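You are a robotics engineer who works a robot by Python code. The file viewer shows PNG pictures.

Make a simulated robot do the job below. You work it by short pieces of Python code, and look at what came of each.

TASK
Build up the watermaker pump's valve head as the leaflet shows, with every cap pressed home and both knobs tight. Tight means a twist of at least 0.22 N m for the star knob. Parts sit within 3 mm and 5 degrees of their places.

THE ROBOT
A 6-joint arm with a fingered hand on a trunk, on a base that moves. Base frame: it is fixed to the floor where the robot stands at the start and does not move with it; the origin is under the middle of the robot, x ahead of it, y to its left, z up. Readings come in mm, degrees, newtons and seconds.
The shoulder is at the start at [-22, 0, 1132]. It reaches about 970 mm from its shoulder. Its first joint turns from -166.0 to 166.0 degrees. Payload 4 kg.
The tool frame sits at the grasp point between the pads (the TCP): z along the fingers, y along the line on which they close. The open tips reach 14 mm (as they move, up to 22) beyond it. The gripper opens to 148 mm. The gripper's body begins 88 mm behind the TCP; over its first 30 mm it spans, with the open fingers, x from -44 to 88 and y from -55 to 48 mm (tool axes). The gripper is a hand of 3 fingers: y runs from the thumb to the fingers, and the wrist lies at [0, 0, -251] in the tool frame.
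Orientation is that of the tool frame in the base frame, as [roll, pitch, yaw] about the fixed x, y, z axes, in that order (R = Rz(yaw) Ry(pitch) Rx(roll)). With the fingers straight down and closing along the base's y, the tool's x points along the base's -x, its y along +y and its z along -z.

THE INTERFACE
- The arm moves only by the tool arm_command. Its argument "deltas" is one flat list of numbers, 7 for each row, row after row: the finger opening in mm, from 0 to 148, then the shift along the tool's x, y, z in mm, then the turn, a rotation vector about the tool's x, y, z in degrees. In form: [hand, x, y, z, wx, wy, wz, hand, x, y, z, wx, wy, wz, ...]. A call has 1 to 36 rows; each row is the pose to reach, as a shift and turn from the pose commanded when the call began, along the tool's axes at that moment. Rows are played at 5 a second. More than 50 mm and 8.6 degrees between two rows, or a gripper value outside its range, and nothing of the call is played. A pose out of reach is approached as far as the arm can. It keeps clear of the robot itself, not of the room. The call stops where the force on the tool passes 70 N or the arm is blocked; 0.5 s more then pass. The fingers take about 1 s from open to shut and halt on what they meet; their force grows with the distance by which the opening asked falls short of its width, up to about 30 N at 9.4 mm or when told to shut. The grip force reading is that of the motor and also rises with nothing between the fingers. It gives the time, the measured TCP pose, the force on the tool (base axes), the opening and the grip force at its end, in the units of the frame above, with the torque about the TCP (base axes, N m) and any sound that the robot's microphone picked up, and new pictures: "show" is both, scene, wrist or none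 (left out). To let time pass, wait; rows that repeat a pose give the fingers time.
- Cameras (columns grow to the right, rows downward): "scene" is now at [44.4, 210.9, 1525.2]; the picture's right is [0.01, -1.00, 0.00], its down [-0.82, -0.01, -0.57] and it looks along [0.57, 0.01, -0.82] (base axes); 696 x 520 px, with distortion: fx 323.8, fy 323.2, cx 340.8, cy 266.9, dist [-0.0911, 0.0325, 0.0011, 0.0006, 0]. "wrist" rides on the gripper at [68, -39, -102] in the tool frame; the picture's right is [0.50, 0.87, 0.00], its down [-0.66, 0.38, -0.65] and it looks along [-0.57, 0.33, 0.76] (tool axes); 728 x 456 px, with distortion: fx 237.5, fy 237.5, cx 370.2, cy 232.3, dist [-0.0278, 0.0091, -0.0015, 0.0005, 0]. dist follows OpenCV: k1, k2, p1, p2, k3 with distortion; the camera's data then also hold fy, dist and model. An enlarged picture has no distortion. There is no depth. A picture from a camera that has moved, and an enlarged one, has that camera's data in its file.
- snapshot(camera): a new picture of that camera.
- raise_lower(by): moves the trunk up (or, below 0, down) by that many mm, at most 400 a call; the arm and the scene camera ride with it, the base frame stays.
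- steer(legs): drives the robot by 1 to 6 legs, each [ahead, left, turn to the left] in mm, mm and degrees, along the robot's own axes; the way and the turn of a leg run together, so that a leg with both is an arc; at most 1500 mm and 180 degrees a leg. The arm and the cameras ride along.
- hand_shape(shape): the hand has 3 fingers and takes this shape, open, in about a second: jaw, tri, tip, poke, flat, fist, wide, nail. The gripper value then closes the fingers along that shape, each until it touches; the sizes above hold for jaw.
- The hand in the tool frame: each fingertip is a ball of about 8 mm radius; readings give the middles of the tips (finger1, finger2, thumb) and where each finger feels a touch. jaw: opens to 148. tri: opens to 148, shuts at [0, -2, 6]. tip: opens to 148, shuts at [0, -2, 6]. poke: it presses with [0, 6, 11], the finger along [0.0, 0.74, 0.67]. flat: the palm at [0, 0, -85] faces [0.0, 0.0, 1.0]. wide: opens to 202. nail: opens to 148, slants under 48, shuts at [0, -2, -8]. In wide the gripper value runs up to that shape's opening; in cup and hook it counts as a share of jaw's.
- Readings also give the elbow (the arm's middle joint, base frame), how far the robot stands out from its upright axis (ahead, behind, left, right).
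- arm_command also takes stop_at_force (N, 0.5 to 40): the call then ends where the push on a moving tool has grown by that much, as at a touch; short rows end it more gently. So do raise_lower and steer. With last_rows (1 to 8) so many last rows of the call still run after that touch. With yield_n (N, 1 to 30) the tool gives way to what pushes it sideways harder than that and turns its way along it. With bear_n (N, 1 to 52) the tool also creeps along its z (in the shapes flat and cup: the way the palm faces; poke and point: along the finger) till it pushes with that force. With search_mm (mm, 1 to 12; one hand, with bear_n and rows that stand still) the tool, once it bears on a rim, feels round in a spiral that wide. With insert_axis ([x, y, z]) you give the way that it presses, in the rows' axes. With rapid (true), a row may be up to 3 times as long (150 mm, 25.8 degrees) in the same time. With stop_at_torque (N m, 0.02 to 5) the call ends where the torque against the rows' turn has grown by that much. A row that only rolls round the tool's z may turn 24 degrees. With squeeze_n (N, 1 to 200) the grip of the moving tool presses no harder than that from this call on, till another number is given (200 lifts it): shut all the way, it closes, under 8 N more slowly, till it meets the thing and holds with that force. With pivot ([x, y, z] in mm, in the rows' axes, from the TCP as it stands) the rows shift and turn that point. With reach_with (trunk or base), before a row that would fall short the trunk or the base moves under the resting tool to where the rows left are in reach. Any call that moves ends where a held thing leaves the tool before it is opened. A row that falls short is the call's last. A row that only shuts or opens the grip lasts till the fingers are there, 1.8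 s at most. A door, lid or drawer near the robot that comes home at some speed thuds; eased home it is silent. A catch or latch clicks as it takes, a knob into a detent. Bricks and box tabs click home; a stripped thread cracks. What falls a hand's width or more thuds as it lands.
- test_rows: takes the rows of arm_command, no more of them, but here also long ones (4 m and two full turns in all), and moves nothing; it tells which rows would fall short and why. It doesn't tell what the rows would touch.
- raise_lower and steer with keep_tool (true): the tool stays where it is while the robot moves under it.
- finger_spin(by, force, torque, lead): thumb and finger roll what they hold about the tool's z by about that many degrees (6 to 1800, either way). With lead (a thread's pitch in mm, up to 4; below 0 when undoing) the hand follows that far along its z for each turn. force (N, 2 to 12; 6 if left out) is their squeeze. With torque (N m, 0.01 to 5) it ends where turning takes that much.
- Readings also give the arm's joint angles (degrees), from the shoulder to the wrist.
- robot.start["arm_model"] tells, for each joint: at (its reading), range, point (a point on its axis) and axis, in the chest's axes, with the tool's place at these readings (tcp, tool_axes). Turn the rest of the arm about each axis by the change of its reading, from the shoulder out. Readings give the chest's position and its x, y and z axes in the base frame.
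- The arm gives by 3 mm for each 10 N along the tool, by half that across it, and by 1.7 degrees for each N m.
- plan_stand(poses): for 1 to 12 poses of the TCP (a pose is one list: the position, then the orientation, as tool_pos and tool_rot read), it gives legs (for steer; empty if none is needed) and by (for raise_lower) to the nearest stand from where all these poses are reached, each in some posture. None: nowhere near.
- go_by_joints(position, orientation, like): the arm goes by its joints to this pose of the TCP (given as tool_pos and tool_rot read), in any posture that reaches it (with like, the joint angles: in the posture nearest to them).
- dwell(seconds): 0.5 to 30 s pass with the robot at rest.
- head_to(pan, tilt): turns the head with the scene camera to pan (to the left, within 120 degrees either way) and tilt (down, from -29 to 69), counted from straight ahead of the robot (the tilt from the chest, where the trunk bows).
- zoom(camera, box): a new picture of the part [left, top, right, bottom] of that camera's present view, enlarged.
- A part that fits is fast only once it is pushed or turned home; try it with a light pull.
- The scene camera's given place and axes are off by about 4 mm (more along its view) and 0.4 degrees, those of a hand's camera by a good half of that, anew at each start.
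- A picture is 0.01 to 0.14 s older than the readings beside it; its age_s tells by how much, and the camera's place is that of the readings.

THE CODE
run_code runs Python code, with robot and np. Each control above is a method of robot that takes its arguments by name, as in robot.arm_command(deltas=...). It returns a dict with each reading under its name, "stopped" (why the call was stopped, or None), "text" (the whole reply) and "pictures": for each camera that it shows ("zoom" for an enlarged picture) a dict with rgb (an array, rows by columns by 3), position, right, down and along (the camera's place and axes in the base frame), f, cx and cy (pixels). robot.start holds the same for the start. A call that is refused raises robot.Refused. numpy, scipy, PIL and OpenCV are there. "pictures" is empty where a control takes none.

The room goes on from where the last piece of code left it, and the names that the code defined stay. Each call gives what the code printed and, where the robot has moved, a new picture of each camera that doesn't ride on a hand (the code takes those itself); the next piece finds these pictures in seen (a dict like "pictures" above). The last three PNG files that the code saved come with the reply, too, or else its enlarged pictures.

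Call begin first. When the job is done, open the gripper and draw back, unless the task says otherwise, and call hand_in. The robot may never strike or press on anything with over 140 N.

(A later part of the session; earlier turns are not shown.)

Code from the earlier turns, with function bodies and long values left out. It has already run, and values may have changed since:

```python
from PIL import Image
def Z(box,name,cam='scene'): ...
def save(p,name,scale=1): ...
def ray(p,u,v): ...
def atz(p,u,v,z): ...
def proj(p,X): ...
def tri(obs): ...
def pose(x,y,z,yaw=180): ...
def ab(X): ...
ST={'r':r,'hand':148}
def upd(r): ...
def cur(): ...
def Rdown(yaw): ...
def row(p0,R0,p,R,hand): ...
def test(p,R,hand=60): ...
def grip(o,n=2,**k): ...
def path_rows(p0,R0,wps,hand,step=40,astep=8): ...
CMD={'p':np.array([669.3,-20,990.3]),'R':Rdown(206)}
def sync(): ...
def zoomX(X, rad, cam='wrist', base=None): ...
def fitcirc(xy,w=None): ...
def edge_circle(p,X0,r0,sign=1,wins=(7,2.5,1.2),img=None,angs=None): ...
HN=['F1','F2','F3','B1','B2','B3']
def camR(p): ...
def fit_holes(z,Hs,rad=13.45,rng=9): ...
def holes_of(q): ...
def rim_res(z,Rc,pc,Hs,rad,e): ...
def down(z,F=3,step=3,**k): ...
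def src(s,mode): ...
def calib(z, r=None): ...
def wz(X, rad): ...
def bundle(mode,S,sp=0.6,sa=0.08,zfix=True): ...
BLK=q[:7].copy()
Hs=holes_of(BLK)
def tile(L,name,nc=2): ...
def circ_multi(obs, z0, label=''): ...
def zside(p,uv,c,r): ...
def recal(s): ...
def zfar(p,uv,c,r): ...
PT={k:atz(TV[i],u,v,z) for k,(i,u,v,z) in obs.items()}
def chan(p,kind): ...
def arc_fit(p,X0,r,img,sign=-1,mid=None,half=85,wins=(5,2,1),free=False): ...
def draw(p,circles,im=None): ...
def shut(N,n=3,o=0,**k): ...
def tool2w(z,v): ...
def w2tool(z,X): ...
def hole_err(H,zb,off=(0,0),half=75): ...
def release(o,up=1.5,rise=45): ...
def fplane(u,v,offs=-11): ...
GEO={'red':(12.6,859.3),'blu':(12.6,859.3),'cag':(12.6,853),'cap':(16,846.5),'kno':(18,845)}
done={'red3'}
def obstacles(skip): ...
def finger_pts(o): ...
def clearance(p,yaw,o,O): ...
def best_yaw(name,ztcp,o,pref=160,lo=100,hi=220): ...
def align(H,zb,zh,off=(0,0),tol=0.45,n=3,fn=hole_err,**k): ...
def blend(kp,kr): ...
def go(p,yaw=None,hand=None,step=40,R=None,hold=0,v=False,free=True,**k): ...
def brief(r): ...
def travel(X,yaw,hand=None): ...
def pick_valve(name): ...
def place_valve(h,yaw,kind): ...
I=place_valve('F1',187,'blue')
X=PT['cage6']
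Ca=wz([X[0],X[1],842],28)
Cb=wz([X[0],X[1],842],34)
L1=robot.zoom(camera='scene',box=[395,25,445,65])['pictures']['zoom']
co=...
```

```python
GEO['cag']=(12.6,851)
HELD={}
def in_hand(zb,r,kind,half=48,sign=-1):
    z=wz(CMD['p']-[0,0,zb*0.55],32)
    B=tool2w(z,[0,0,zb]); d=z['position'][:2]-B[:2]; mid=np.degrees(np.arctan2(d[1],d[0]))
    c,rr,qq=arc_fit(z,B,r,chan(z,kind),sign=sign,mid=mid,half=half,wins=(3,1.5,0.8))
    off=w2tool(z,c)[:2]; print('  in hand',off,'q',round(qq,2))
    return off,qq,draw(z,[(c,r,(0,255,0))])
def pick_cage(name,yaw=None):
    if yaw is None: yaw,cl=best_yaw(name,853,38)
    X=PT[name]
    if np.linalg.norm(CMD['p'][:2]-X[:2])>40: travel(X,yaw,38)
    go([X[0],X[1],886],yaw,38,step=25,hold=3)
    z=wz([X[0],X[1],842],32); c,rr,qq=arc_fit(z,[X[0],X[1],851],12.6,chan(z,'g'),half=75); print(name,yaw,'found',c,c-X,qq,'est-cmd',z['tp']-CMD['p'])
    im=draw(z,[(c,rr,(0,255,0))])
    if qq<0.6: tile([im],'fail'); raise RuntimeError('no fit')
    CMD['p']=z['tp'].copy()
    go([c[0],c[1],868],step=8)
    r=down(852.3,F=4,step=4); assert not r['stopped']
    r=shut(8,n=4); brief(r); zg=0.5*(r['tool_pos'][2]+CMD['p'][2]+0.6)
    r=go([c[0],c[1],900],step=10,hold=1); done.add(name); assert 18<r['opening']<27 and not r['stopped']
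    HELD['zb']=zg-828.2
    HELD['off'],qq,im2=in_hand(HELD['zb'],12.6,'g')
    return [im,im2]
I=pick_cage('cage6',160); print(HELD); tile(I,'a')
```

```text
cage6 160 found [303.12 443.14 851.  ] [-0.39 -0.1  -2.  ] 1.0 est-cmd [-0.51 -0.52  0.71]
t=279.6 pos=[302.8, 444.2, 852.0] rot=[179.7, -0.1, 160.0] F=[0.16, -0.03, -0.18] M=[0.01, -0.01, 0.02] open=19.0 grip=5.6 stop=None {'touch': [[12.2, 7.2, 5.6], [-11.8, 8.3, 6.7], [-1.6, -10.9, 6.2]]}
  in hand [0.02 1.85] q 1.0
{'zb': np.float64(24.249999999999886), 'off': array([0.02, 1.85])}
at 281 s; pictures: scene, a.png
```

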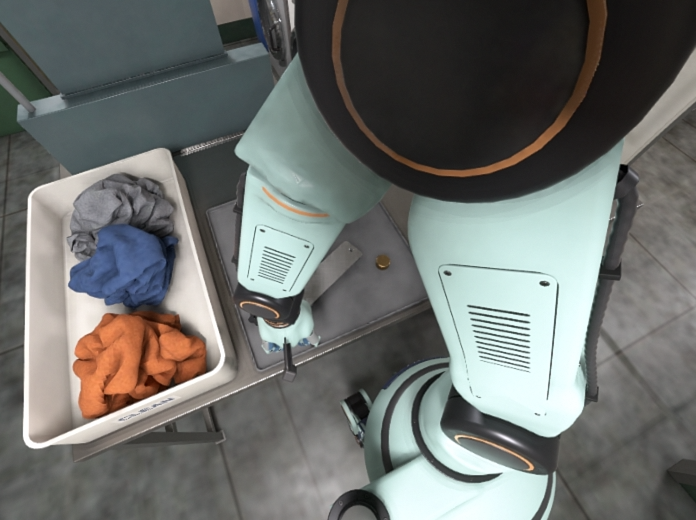

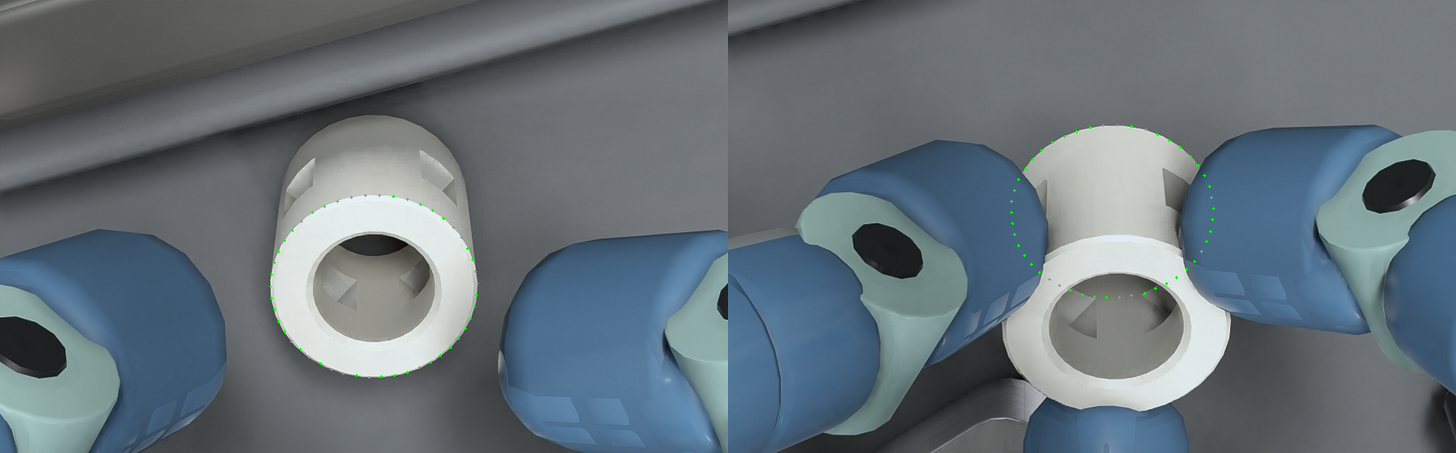

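```python
YAW={'B1':136,'B2':131,'B3':128,'F1':187,'F2':190,'F3':195}
def place_cage(h):
    H=Hs[h]; yaw=YAW[h]; off=HELD['off']; zb=HELD['zb']
    T=H[:2]-Rdown(yaw).apply([*off,0])[:2]
    travel(T,yaw); r=go([T[0],T[1],942],step=20,hold=2); assert 17<r['opening']<27
    e,qq,z,c=align(H,zb,897.5+zb+5,off=off)
    im1=draw(z,[(c,13.2,(0,255,0)),(tool2w(z,[*off,zb]),12.6,(255,0,255))])
    if qq<0.45: return [im1]
    r=down(893,F=3,step=2,v=True); bot=r['tool_pos'][2]-zb; print('bottom at',bot)
    if bot>878: return [im1,wz([H[0],H[1],890],30)]
    release(36,up=1)
    z=wz([H[0],H[1],890],35)
    c,rr,qq=arc_fit(z,[H[0],H[1],896.5],12.6,chan(z,'g'),half=75);print('seated',c-H,qq)
    return [im1,draw(z,[(H,13.2,(0,255,0)),(c,rr,(255,0,255))])]
tile(place_cage('B2'),'a')
```

```text
err [ 1.02 -0.64] q 0.97 z 926.4
  err [0.84 0.13] q 0.97 z 926.6
  err [-1.06 -0.26] q 0.97 z 926.3
  err [ 0.5  -0.58] q 0.97 z 926.1
t=296.1 pos=[686.9, -10.1, 907.0] rot=[179.8, -0.1, 131.0] F=[-0.2, 0.0, -0.1] M=[-0.03, 0.0, -0.02] open=19.7 grip=8.0 stop=stopped in row 12: the force on the tool changed by as much as was ask {'touch': [[11.5, 7.4, 5.7], [-12.1, 8.8, 4.6], [-0.6, -9.6, 6.7]]}
bottom at 882.7500000000001
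at 296 s; pictures: scene, a.png
```

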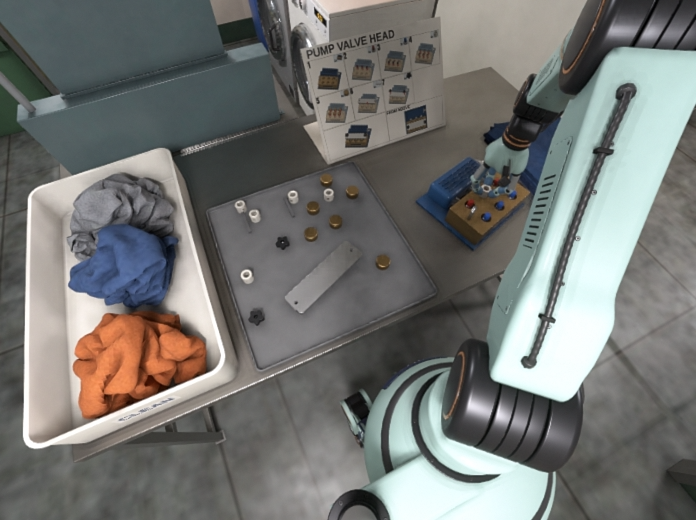

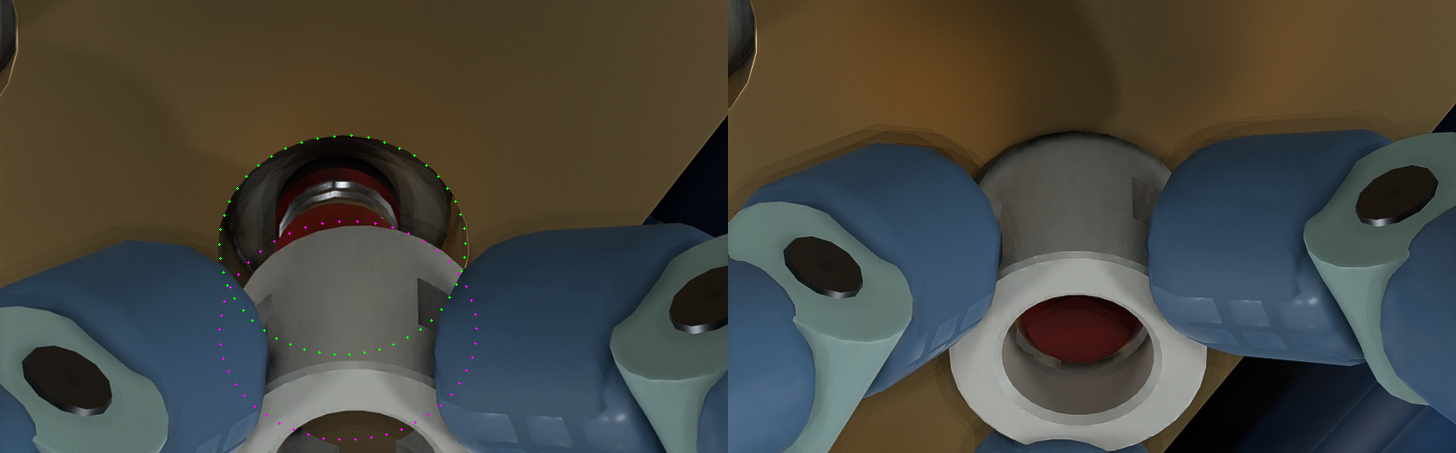

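```python
def both_err(H,zb,off=(0,0),half=70,rp=12.6,kind='g',ph=42):
    z=wz([H[0],H[1],H[2]+6],28)
    d=z['position'][:2]-H[:2]; mid=np.degrees(np.arctan2(d[1],d[0]))
    b,_,q2=arc_fit(z,tool2w(z,[off[0],off[1],zb]),rp,chan(z,kind),sign=-1,mid=mid,half=ph,wins=(2.2,1.2,0.7))
    c,rr,qq=arc_fit(z,H,13.2,np.log(chan(z,'g')+15)*50,sign=1,mid=mid,half=half,wins=(2.5,1.5,0.8))
    z['b']=b; print('   off',w2tool(z,b)[:2],'q',round(q2,2),end='')
    return c[:2]-b[:2],min(qq,q2),z,c
H=Hs['B2']; p=CMD['p'].copy(); p[2]=914; go(p,step=3,hold=2)
e,qq,z,c=both_err(H,HELD['zb'],HELD['off'],half=50); print(e,qq)
Image.fromarray(draw(z,[(c,13.2,(0,255,0)),(z['b'],12.6,(255,0,255))])).save('a.png')
```

```text
off [0.18 3.04] q 1.0[-0.92 -0.69] 1.0
at 297 s; pictures: scene, a.png
```

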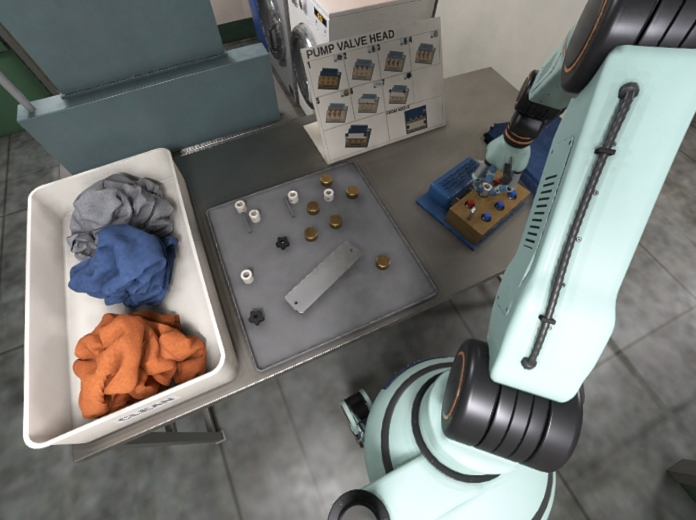

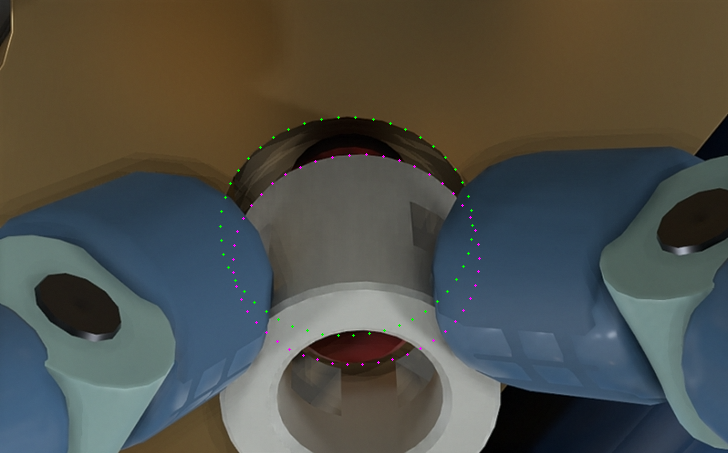

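```python
def nudge(H,zb,off,fn,tol=0.35,n=6,**k):
    for i in range(n+1):
        e,qq,z,c=fn(H,zb,off,**k); print('  err',e,'q',round(qq,2),'z',z['tp'][2].round(1))
        if 'b' in z and qq>0.6: off=w2tool(z,z['b'])[:2]; HELD['off']=off
        if np.linalg.norm(e)<tol or i==n or qq<0.45: break
        p=CMD['p'].copy(); p[:2]+=e*0.75; go(p,hold=2)
    return e,qq,z,c
e,qq,z,c=nudge(H,HELD['zb'],np.array([0.18,3.04]),both_err,half=50)
r=down(893,F=3,step=1.5,v=True); print('bottom',r['tool_pos'][2]-HELD['zb'])
save(wz([H[0],H[1],890],30),'a')
```

```text
off [0.18 3.04] q 1.0  err [-0.92 -0.69] q 1.0 z 913.4
   off [0.15 3.04] q 1.0  err [-0.81 -0.76] q 1.0 z 913.4
   off [-0.05  3.  ] q 1.0  err [-0.1   0.51] q 1.0 z 914.1
   off [-0.07  2.98] q 1.0  err [ 0.25 -0.52] q 1.0 z 914.7
   off [0.01 3.  ] q 1.0  err [0.19 0.44] q 1.0 z 914.7
   off [0.01 3.  ] q 1.0  err [0.23 0.42] q 1.0 z 914.7
   off [0.01 3.02] q 1.0  err [0.22 0.41] q 1.0 z 914.7
t=304.8 pos=[686.5, -10.6, 899.5] rot=[179.8, 0.0, 131.0] F=[-0.1, 0.4, 0.8] M=[0.01, 0.0, 0.0] open=18.9 grip=8.0 stop=stopped in row 13: the force on the tool changed by as much as was ask {'touch': [[10.7, 6.8, 5.0], [-12.2, 9.3, 5.8], [-1.5, -8.5, 5.6]]}
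bottom 875.2500000000001
at 305 s; pictures: scene, a.png
```

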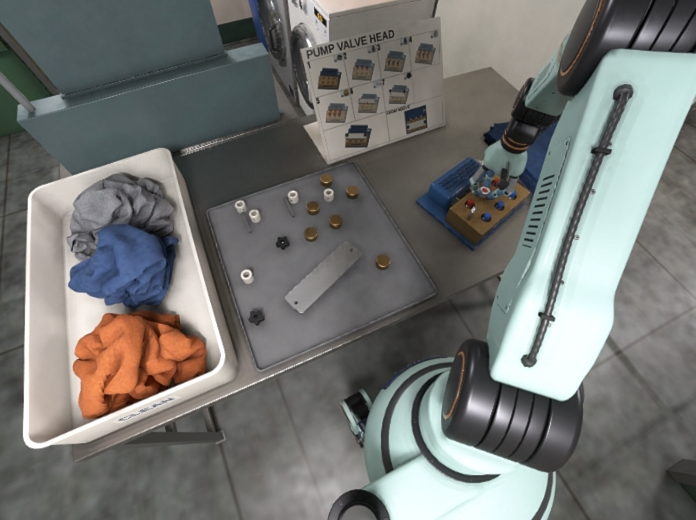

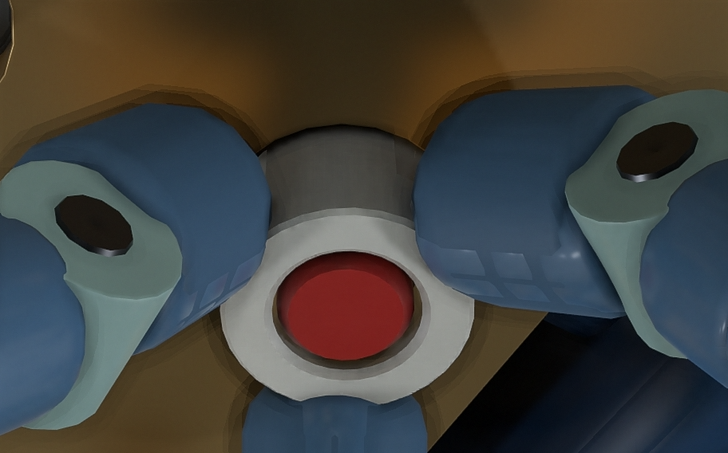

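```python
release(36,up=0.8)
z=wz([H[0],H[1],890],30)
c,rr,qq=arc_fit(z,[H[0],H[1],897],12.6,chan(z,'g'),half=75);print('seated',c-H,qq)
Image.fromarray(draw(z,[(H,13.2,(0,255,0)),(c,rr,(255,0,255))])).save('a.png')
```

```text
t=306.5 pos=[686.6, -10.6, 899.8] rot=[179.8, -0.1, 131.0] F=[0.08, 0.03, 0.15] M=[0.01, 0.02, -0.01] open=36.0 grip=0.1 stop=None 
seated [ 1.45 -0.18 13.08] 1.0
at 308 s; pictures: scene, a.png
```

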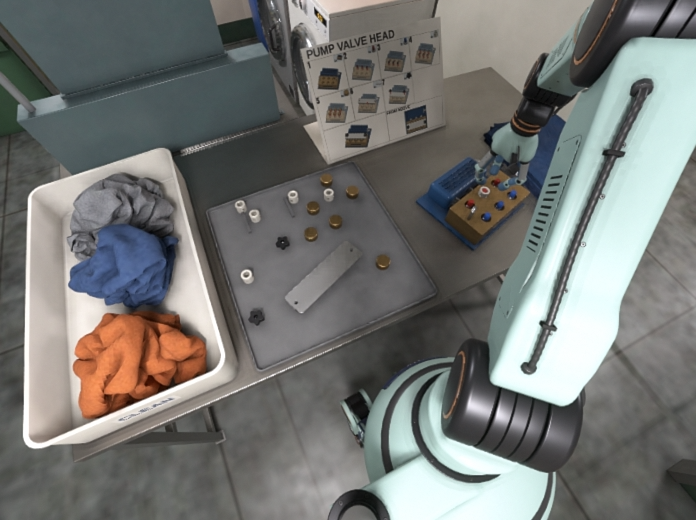

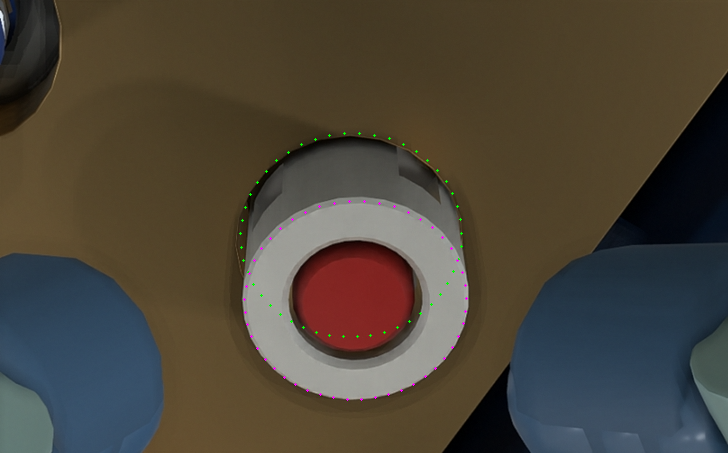

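```python
def place_cage(h):
    H=Hs[h]; yaw=YAW[h]; off=HELD['off']; zb=HELD['zb']
    T=H[:2]-Rdown(yaw).apply([*off,0])[:2]
    travel(T,yaw); r=go([T[0],T[1],940],step=20,hold=2); assert 17<r['opening']<27
    go([T[0],T[1],897.5+zb+4],step=6,hold=2)
    e,qq,z,c=nudge(H,zb,off,both_err,tol=0.55,n=4)
    im1=draw(z,[(c,13.2,(0,255,0)),(z['b'],12.6,(255,0,255))])
    if qq<0.45: return [im1],False
    for t in range(3):
        r=down(893,F=3,step=2,v=True); bot=r['tool_pos'][2]-zb; print('bottom at',bot)
        if bot<878: break
        p=CMD['p'].copy(); p[2]+=6; go(p,step=3,hold=2)
        e,qq,z,c=nudge(H,zb,HELD['off'],both_err,tol=0.4,n=3,half=50)
    else: return [im1,wz([H[0],H[1],890],30)],False
    release(36,up=0.8)
    z=wz([H[0],H[1],890],30)
    c,rr,qq=arc_fit(z,[H[0],H[1],897],12.6,chan(z,'g'),half=75);print('seated',c-H,qq)
    return [im1,draw(z,[(H,13.2,(0,255,0)),(c,rr,(255,0,255))])],True
def do_cage(name,h,fn):
    I=pick_cage(name); J,ok=place_cage(h); tile(I+J,fn); assert ok
do_cage('cage4','B3','a')
do_cage('cage3','B1','b')
```

```text
cage4 115 found [708.29 392.6  851.  ] [ 2.17  0.74 -2.  ] 1.0 est-cmd [-0.   -0.64  0.55]
t=317.0 pos=[708.8, 393.7, 853.6] rot=[-179.9, 0.2, 114.9] F=[-0.03, -0.09, 0.25] M=[0.03, -0.01, 0.02] open=20.5 grip=5.8 stop=None {'touch': [[10.3, 6.2, 5.1], [-13.4, 7.2, 6.4], [-1.3, -11.9, 6.2]]}
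  in hand [-1.11  0.99] q 1.0
   off [-1.2   1.24] q 1.0  err [-0.46 -1.71] q 0.97 z 926.4
   off [-0.94  1.34] q 1.0  err [-0.09 -0.21] q 0.97 z 927.2
t=329.7 pos=[723.4, -50.9, 900.2] rot=[-179.9, -0.2, 127.9] F=[-0.9, 0.1, 1.1] M=[-0.02, 0.02, 0.01] open=18.9 grip=8.0 stop=stopped in row 16: the force on the tool changed by as much as was ask {'touch': [[9.4, 6.7, 5.9], [-13.2, 5.5, 5.2], [-0.4, -11.6, 7.0]]}
bottom at 875.1500000000001
t=331.5 pos=[724.3, -51.2, 902.0] rot=[-179.9, -0.2, 127.9] F=[0.0, -0.18, -0.23] M=[-0.02, 0.02, 0.01] open=37.0 grip=0.0 stop=None 
seated [-0.04 -1.87 13.08] 1.0
cage3 180 found [700.51 487.01 851.  ] [ 4.4 -1.1 -2. ] 1.0 est-cmd [-1.   -1.02 -0.3 ]
t=342.6 pos=[702.0, 489.9, 854.4] rot=[-180.0, 0.3, -179.9] F=[0.03, -0.09, 0.32] M=[-0.01, 0.01, 0.03] open=20.6 grip=5.5 stop=None {'touch': [[11.7, 6.4, 5.8], [-10.0, 5.1, 5.2], [2.3, -12.1, 6.0]]}
  in hand [2.28 0.75] q 1.0
   off [1.76 0.76] q 1.0  err [-1.15 -0.16] q 1.0 z 927.6
   off [1.83 0.69] q 1.0  err [-1.12  0.11] q 1.0 z 927.5
   off [1.82 0.73] q 1.0  err [-0.03  0.11] q 1.0 z 927.9
t=355.9 pos=[653.7, 32.4, 901.6] rot=[-179.9, 0.2, 135.9] F=[0.7, 1.0, 1.5] M=[-0.01, -0.04, 0.01] open=20.6 grip=8.4 stop=stopped in row 16: the force on the tool changed by as much as was ask {'touch': [[13.3, 6.1, 6.1], [-10.2, 5.7, 5.4], [2.0, -12.1, 6.3]]}
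bottom at 876.1500000000002
t=358.0 pos=[653.7, 32.4, 901.5] rot=[-179.9, 0.2, 135.9] F=[0.08, -0.15, 0.34] M=[0.01, -0.01, 0.02] open=36.2 grip=0.0 stop=None 
seated [ 1.42 -0.04 13.08] 1.0
at 359 s; pictures: scene, a.png, b.png
```

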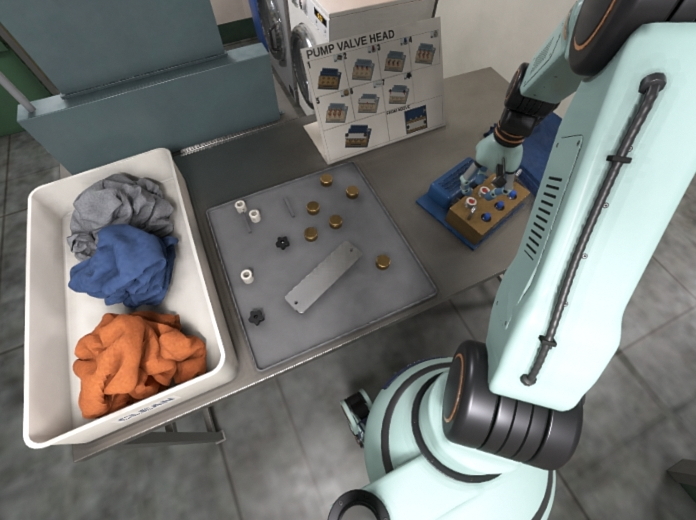

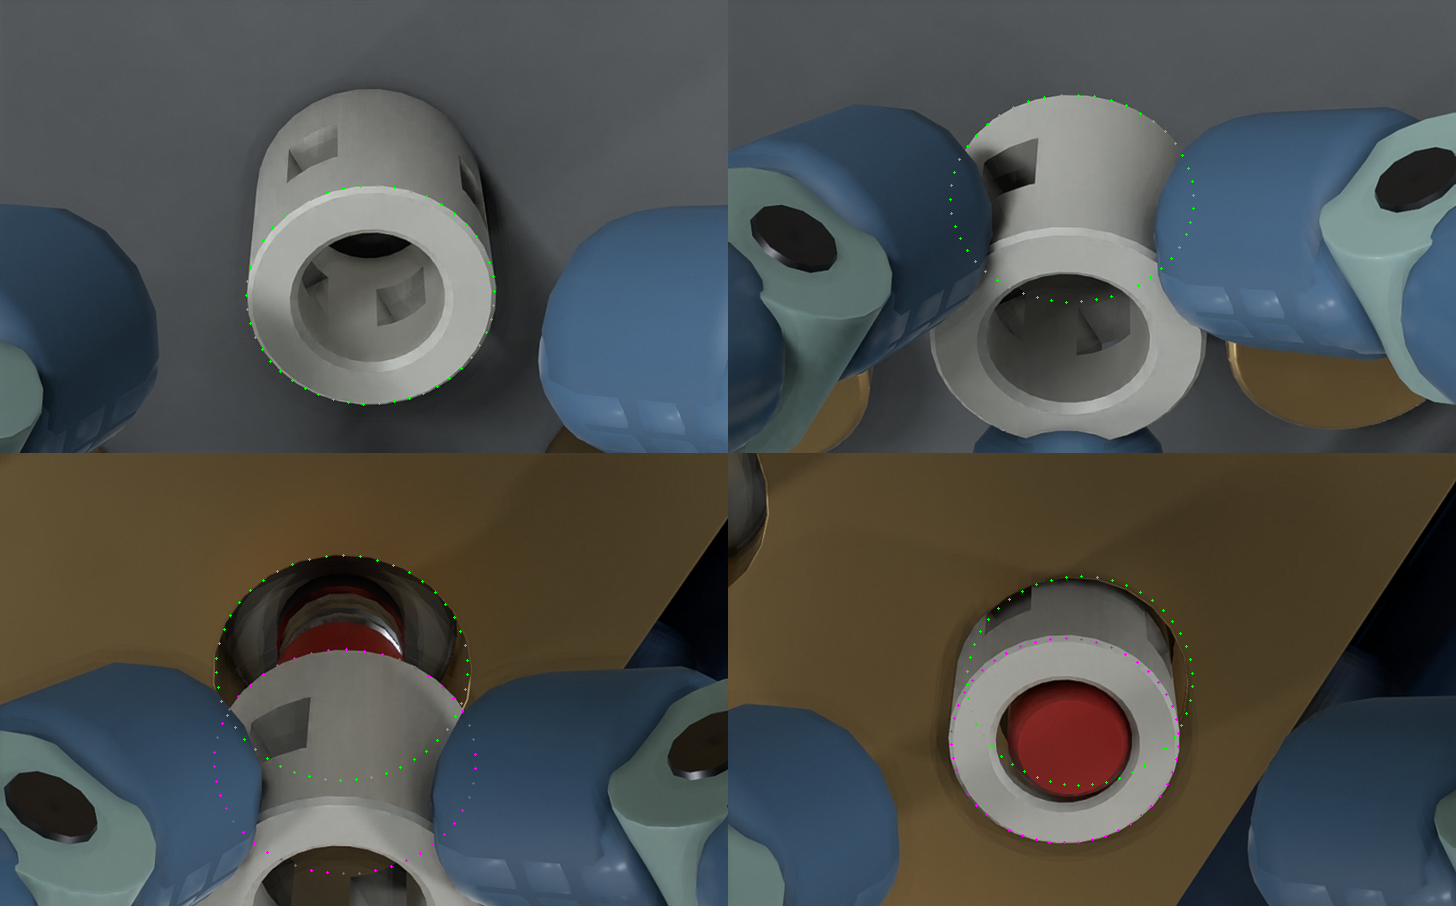

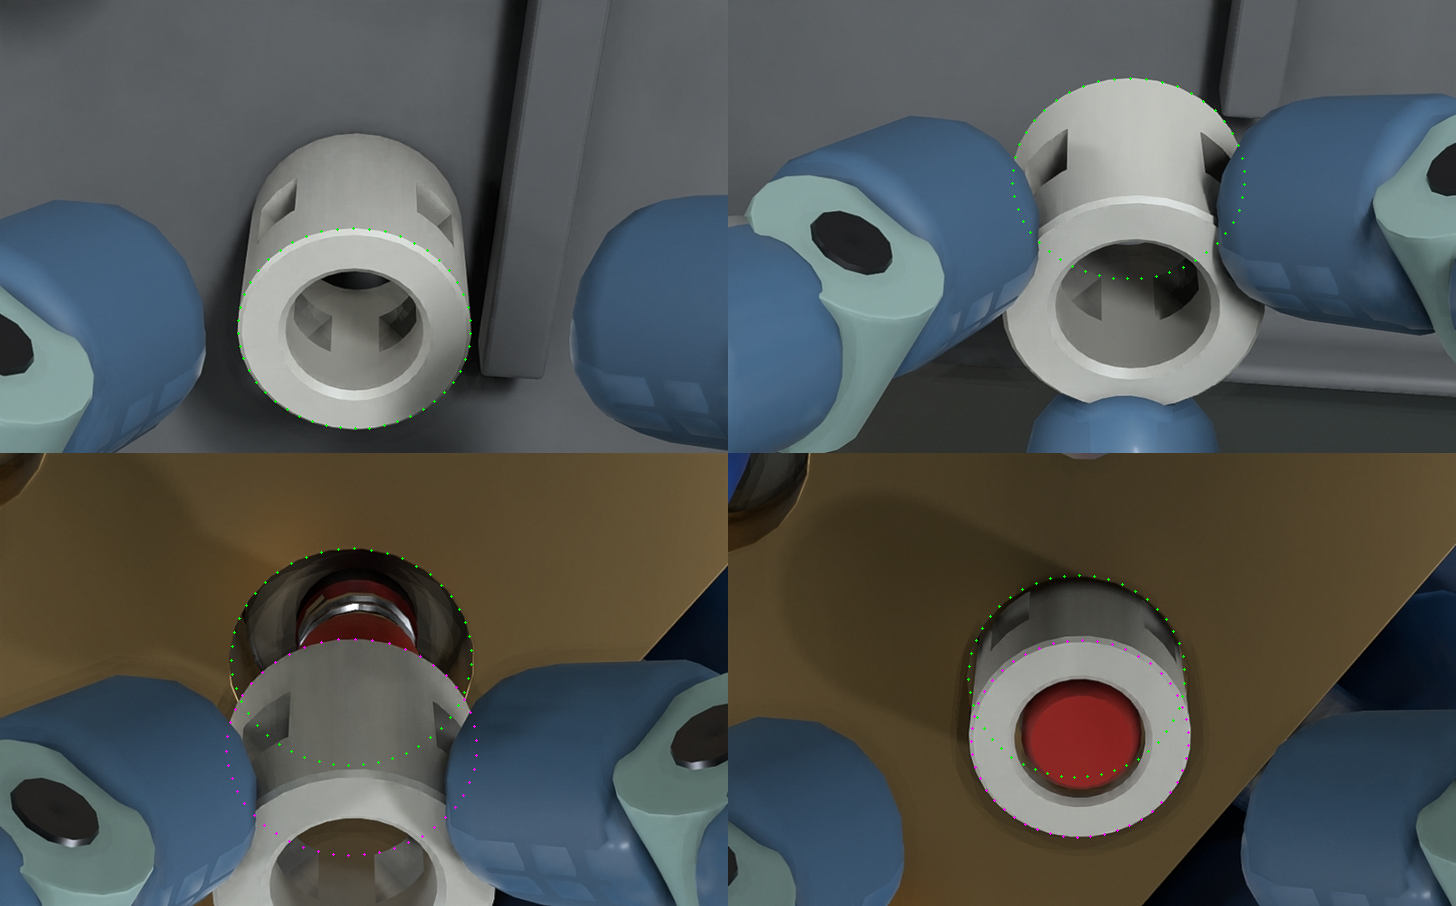

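```python
PT['cage2'][:2]=[636,582]; PT['cage1'][:2]=[665,624]
do_cage('cage2','F3','a')
do_cage('cage1','F2','b')
```

```text
cage2 160 found [636.3  581.58 851.  ] [ 0.3  -0.42 -2.  ] 1.0 est-cmd [-0.35  0.98 -0.33]
t=369.4 pos=[635.1, 581.3, 853.0] rot=[179.8, 0.2, 160.1] F=[0.02, 0.04, -0.01] M=[0.01, -0.01, 0.01] open=19.9 grip=8.3 stop=None {'touch': [[11.8, 5.5, 6.1], [-10.5, 6.0, 5.9], [-1.0, -11.4, 5.8]]}
  in hand [0.2  0.63] q 1.0
   off [-0.4   0.34] q 1.0  err [-0.73 -1.18] q 0.97 z 926.7
   off [-0.39  0.34] q 1.0  err [-0.81 -0.19] q 0.97 z 926.3
   off [-0.37  0.35] q 1.0  err [-0.24  0.44] q 1.0 z 926.2
t=383.5 pos=[685.6, -86.6, 898.3] rot=[179.8, -0.1, -165.0] F=[-0.6, -0.3, 1.0] M=[0.01, 0.02, 0.05] open=20.5 grip=8.1 stop=stopped in row 16: the force on the tool changed by as much as was ask {'touch': [[11.1, 5.7, 6.7], [-12.8, 6.2, 4.9], [-1.1, -11.6, 4.9]]}
bottom at 873.5500000000001
t=385.4 pos=[685.6, -85.7, 900.9] rot=[179.8, -0.1, -165.0] F=[0.08, 0.15, 0.12] M=[0.05, 0.01, 0.0] open=36.9 grip=0.0 stop=None 
seated [-0.89 -0.59 13.08] 1.0
cage1 160 found [665.26 625.08 851.  ] [ 0.26  1.08 -2.  ] 1.0 est-cmd [-0.03 -0.18 -0.32]
t=397.6 pos=[665.4, 626.1, 853.0] rot=[179.8, 0.0, 160.1] F=[-0.12, 0.18, 0.21] M=[-0.02, 0.03, 0.0] open=23.5 grip=5.9 stop=None {'touch': [[10.5, 4.5, 5.9], [-9.8, 5.6, 4.7], [0.9, -14.0, 6.3]]}
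  in hand [ 0.96 -0.78] q 1.0
   off [ 1.3  -0.57] q 1.0  err [-0.34 -0.47] q 1.0 z 926.1
   off [ 1.32 -0.59] q 1.0  err [-0.07 -0.28] q 1.0 z 925.6
t=410.0 pos=[649.9, -43.0, 908.9] rot=[-179.8, 0.2, -170.2] F=[-0.9, -1.2, 1.7] M=[0.01, 0.01, 0.02] open=23.7 grip=8.4 stop=stopped in row 11: the force on the tool changed by as much as was ask {'touch': [[11.5, 4.7, 5.7], [-9.6, 6.0, 4.0], [0.4, -14.0, 5.9]]}
bottom at 884.1500000000001
   off [ 1.63 -0.35] q 1.0  err [ 0.35 -1.02] q 0.92 z 914.1
   off [ 1.56 -0.15] q 1.0  err [0.49 0.03] q 1.0 z 914.8
   off [ 1.58 -0.15] q 1.0  err [ 0.52 -0.  ] q 1.0 z 914.8
   off [ 1.73 -0.22] q 1.0  err [-0.44 -0.03] q 0.96 z 914.4
t=414.6 pos=[650.5, -43.3, 908.7] rot=[-179.8, 0.2, -170.2] F=[-1.2, -0.3, -0.6] M=[0.0, 0.0, 0.04] open=22.9 grip=6.4 stop=stopped in row 5: the force on the tool changed by as much as was aske {'touch': [[10.5, 4.9, 6.0], [-10.1, 5.8, 6.3], [0.4, -13.6, 7.6]]}
bottom at 883.9500000000002
   off [ 1.48 -0.34] q 1.0  err [-1.19  0.28] q 0.88 z 914.3
   off [ 1.35 -0.32] q 1.0  err [-0.37  0.34] q 1.0 z 914.4
   off [ 1.34 -0.32] q 1.0  err [-0.35  0.32] q 1.0 z 914.4
   off [ 1.44 -0.52] q 1.0  err [-0.1  -0.25] q 1.0 z 914.8
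t=419.3 pos=[648.5, -43.7, 908.8] rot=[-179.8, 0.2, -170.2] F=[0.8, -1.9, -0.5] M=[-0.01, -0.02, -0.02] open=23.7 grip=8.3 stop=stopped in row 6: the force on the tool changed by as much as was aske {'touch': [[11.4, 5.5, 4.7], [-10.3, 5.6, 5.2], [0.7, -14.0, 6.3]]}
bottom at 884.0500000000001
   off [ 1.81 -0.27] q 1.0  err [ 1.01 -0.49] q 1.0 z 914.9
   off [ 2.05 -0.3 ] q 1.0  err [ 0.39 -0.34] q 1.0 z 915.2
   off [ 2.12 -0.38] q 1.0  err [-0.55 -0.26] q 0.85 z 915.0
   off [ 1.92 -0.25] q 1.0  err [ 0.32 -0.25] q 0.96 z 915.2
Traceback (most recent call last):
  File "code52", line 4, in <module>
    do_cage('cage1','F2','b')
    ~~~~~~~^^^^^^^^^^^^^^^^^^
  File "code51", line 21, in do_cage
    I=pick_cage(name); J,ok=place_cage(h); tile(I+J,fn); assert ok
                                                                ^^
AssertionError
at 422 s; pictures: scene, a.png, b.png
```

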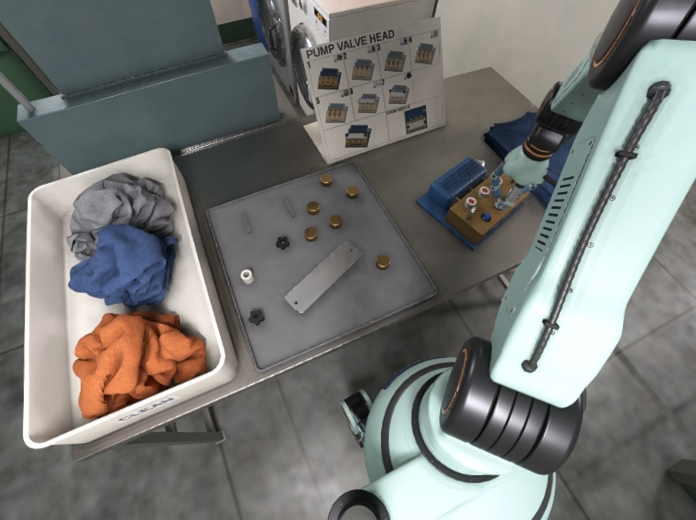

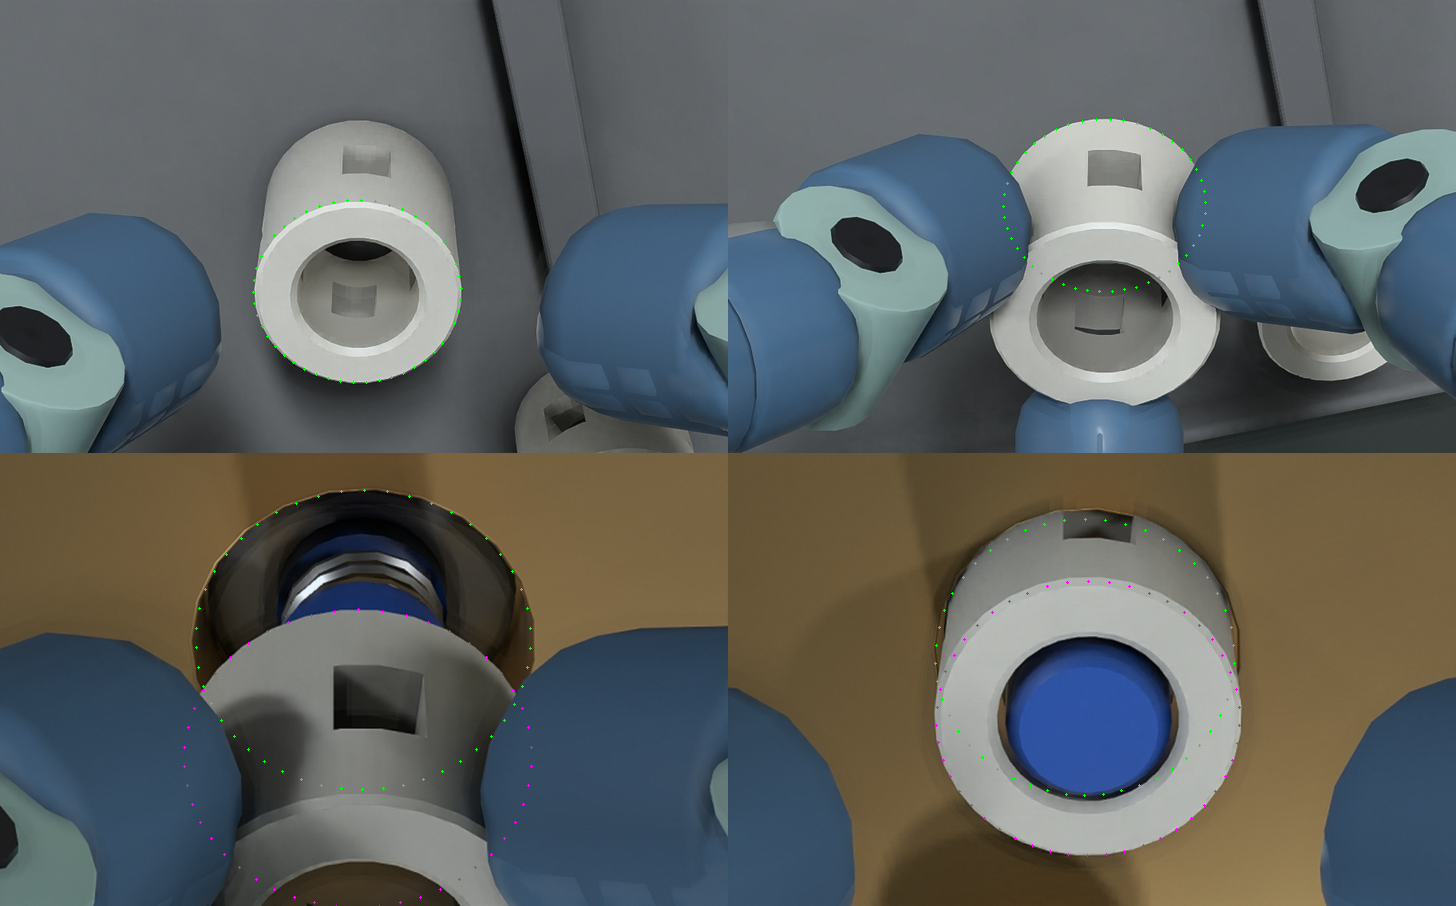

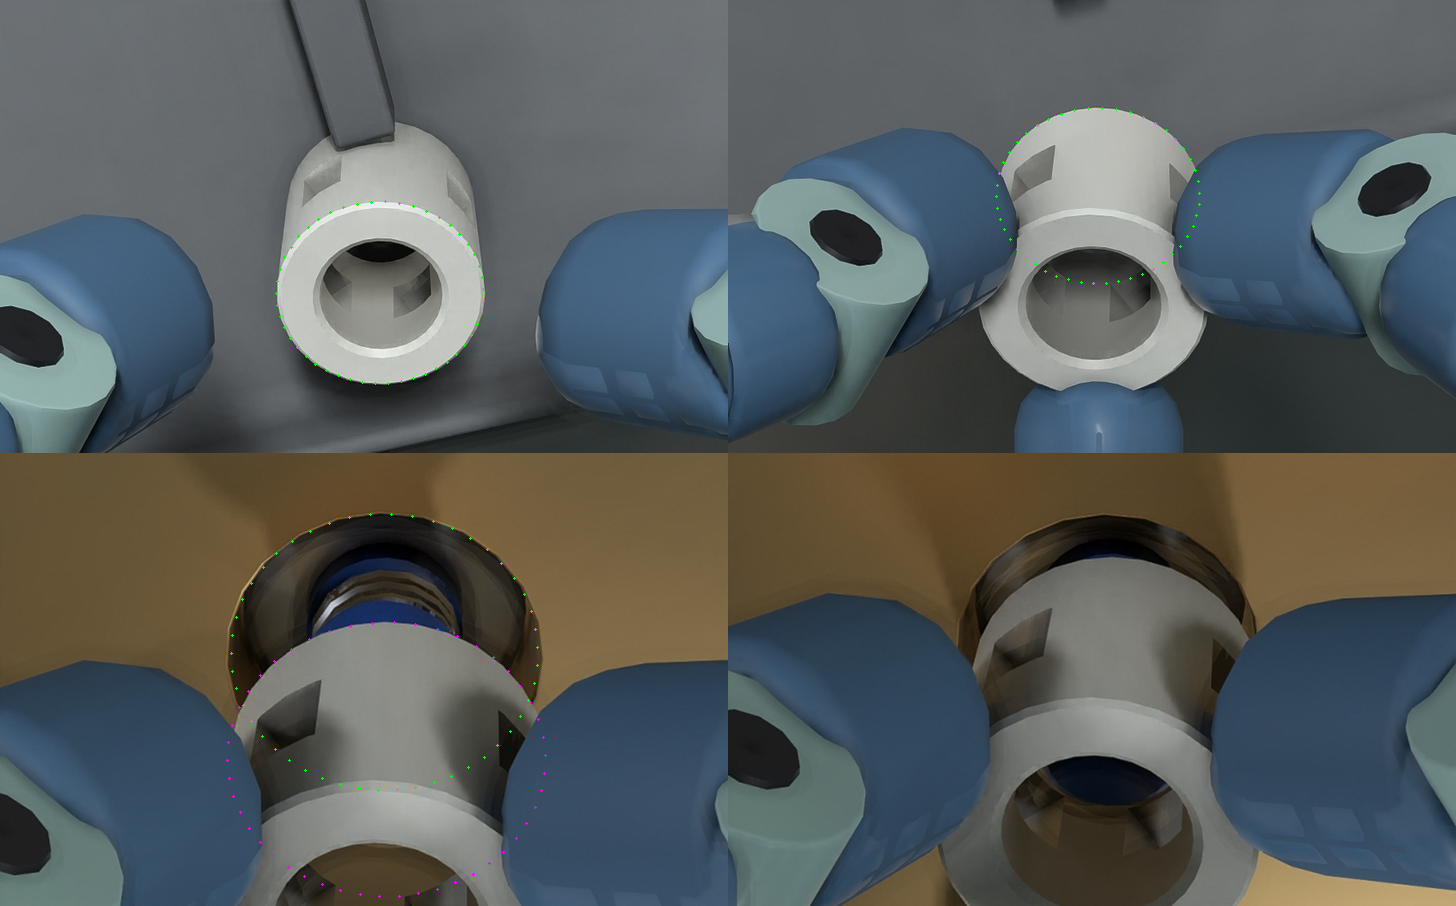

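```python
H=Hs['F2']
r=down(893,F=3,step=1.5,v=True); za=wz([H[0],H[1],890],28)
def still(n=3,**k):
    r=upd(robot.arm_command(deltas=[ST['hand'],0,0,0,0,0,0]*n,**k)); CMD['p']=cur()[0]; return r
if r['tool_pos'][2]-HELD['zb']>878:
    r=still(3,bear_n=4,search_mm=2); print(r['text'])
zb_=wz([H[0],H[1],890],28); tile([za,zb_],'a')
```

```text
t=423.7 pos=[651.2, -42.9, 910.8] rot=[-179.8, 0.2, -170.2] F=[-0.4, -1.4, 0.4] M=[0.0, 0.0, -0.01] open=22.4 grip=6.7 stop=stopped in row 5: the force on the tool changed by as much as was aske {'touch': [[12.1, 5.4, 6.0], [-8.9, 5.2, 5.8], [1.3, -13.6, 6.9]]}
time_s: 426.8
tool_pos: [650.0, -44.2, 901.9]
tool_rot: [-179.8, 0.2, -170.2]
ft_force: [0.2, 0.3, 1.6]
mean force: [-0.61, -0.41, 1.85]
moment: [-0.05, 0.01, 0.02]
opening: 22.8
grip_force: 8.4
shape: tip
fingertips: [[14.7, 9.4, 5.2], [-15.1, 6.8, 4.6], [-0.2, -18.9, 3.9]]
touch: [[10.9, 4.7, 6.6], [-10.0, 6.3, 5.0], [1.0, -12.7, 6.2]]
joint angles: [49.6, 35.9, 0.0, 99.5, 8.5, 40.0, -129.9]
elbow: [427.1, 78.6, 1391.4]
joints allow a turn about the tool's z of: [300.0, -40.0]
the tool went since the first touch: [-0.3, 0.1, -7.8]
trunk travel left (down, up): [-281.0, 35.0]
robot x, y, heading: [186.7, 174.3, 26.0]
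stands out: [380.0, 273.0, 350.0, 461.0]
chest position: [141.9, 150.8, 1135.8]
chest axes: [[0.8925, 0.4335, -0.1249], [-0.4369, 0.8995, -0.0001], [0.1123, 0.0546, 0.9922]]
head pan, tilt: [-24.9, 62.1]
stopped in row 3: it sank and bears again, or is held from two sides; the commanded pose is now the measured one
at 427 s; pictures: scene, a.png
```

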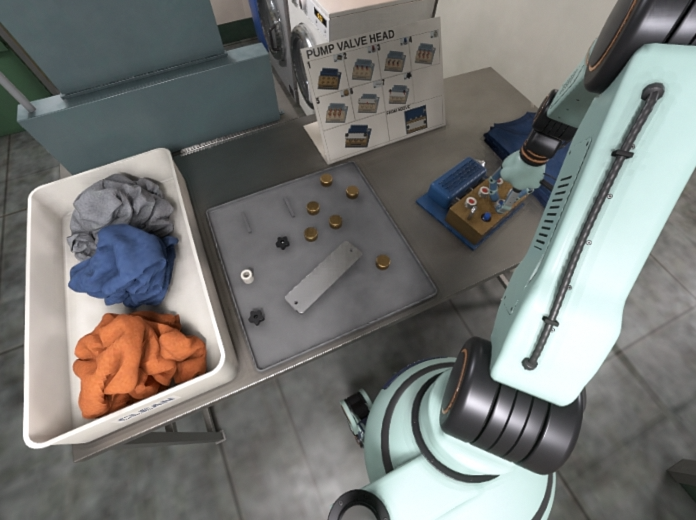

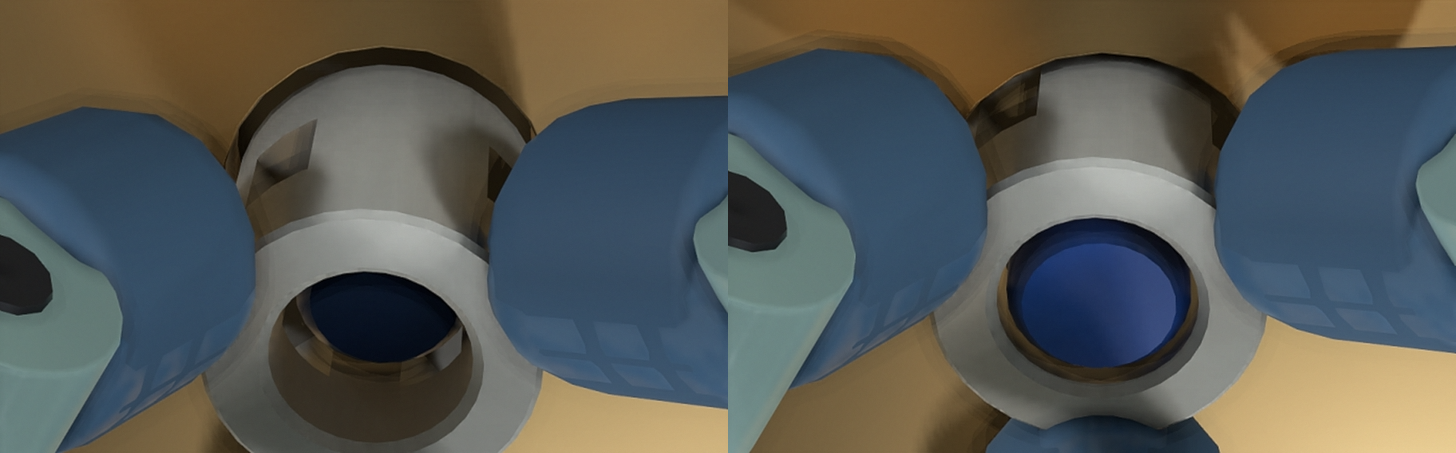

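```python
release(36,up=0.5)
z=wz([H[0],H[1],890],30)
c,rr,qq=arc_fit(z,[H[0],H[1],897],12.6,chan(z,'g'),half=75);print('seated',c-H,qq)
Image.fromarray(draw(z,[(H,13.2,(0,255,0)),(c,rr,(255,0,255))])).save('a.png')
def place_cage(h):
    H=Hs[h]; yaw=YAW[h]; off=HELD['off']; zb=HELD['zb']
    T=H[:2]-Rdown(yaw).apply([*off,0])[:2]
    travel(T,yaw); r=go([T[0],T[1],940],step=20,hold=2); assert 17<r['opening']<27
    go([T[0],T[1],897.5+zb+4],step=6,hold=2)
    e,qq,z,c=nudge(H,zb,off,both_err,tol=0.55,n=4)
    im1=draw(z,[(c,13.2,(0,255,0)),(z['b'],12.6,(255,0,255))])
    if qq<0.45: return [im1],False
    r=down(893,F=3,step=2,v=True); bot=r['tool_pos'][2]-zb; print('bottom at',bot)
    if 878<=bot<888:
        r=still(3,bear_n=4,search_mm=2); brief(r); bot=r['tool_pos'][2]-zb; print('bottom at',bot)
    if bot>=878: return [im1,wz([H[0],H[1],890],30)],False
    release(36,up=0.8)
    z=wz([H[0],H[1],890],30)
    c,rr,qq=arc_fit(z,[H[0],H[1],897],12.6,chan(z,'g'),half=75);print('seated',c-H,qq)
    return [im1,draw(z,[(H,13.2,(0,255,0)),(c,rr,(255,0,255))])],True
do_cage('cage5','F1','b')
```

```text
t=428.8 pos=[651.5, -42.7, 901.4] rot=[-179.9, 0.2, -170.2] F=[-0.5, -0.05, 0.51] M=[0.01, 0.01, -0.02] open=36.6 grip=0.1 stop=None 
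seated [ 1.41 -0.73 13.08] 1.0
cage5 195 found [459.58 575.15 851.  ] [-0.7   0.29 -2.  ] 0.9736842105263158 est-cmd [ 1.06 -0.7  -0.85]
t=440.8 pos=[460.5, 574.8, 852.4] rot=[-179.6, 0.2, -164.9] F=[0.16, -0.01, 0.38] M=[0.01, -0.04, -0.04] open=22.1 grip=5.2 stop=None {'touch': [[10.2, 5.9, 5.9], [-11.0, 6.1, 6.2], [0.5, -12.6, 6.4]]}
  in hand [0.91 0.14] q 1.0
   off [ 0.23 -0.29] q 1.0  err [-3.11  0.35] q 0.97 z 926.4
   off [ 0.25 -0.25] q 1.0  err [-1.39  0.27] q 1.0 z 925.8
   off [ 0.28 -0.26] q 1.0  err [ 0.39 -0.64] q 1.0 z 926.0
   off [ 0.44 -0.68] q 1.0  err [0.46 0.82] q 0.97 z 926.1
   off [ 0.42 -0.72] q 1.0  err [-0.11  0.32] q 1.0 z 926.3
t=456.2 pos=[611.9, -0.9, 900.1] rot=[-179.8, 0.2, -173.1] F=[0.2, -0.4, 2.6] M=[0.01, 0.0, -0.03] open=23.1 grip=7.9 stop=stopped in row 16: the force on the tool changed by as much as was ask {'touch': [[9.9, 5.1, 4.5], [-10.8, 5.4, 5.8], [-1.0, -13.0, 5.4]]}
bottom at 875.6500000000002
t=458.1 pos=[611.9, -1.0, 900.1] rot=[-179.9, 0.1, -173.1] F=[-0.32, 0.09, 0.31] M=[-0.02, 0.01, 0.01] open=35.0 grip=0.0 stop=None 
seated [-0.07  0.02 13.08] 1.0
at 459 s; pictures: scene, a.png, b.png
```

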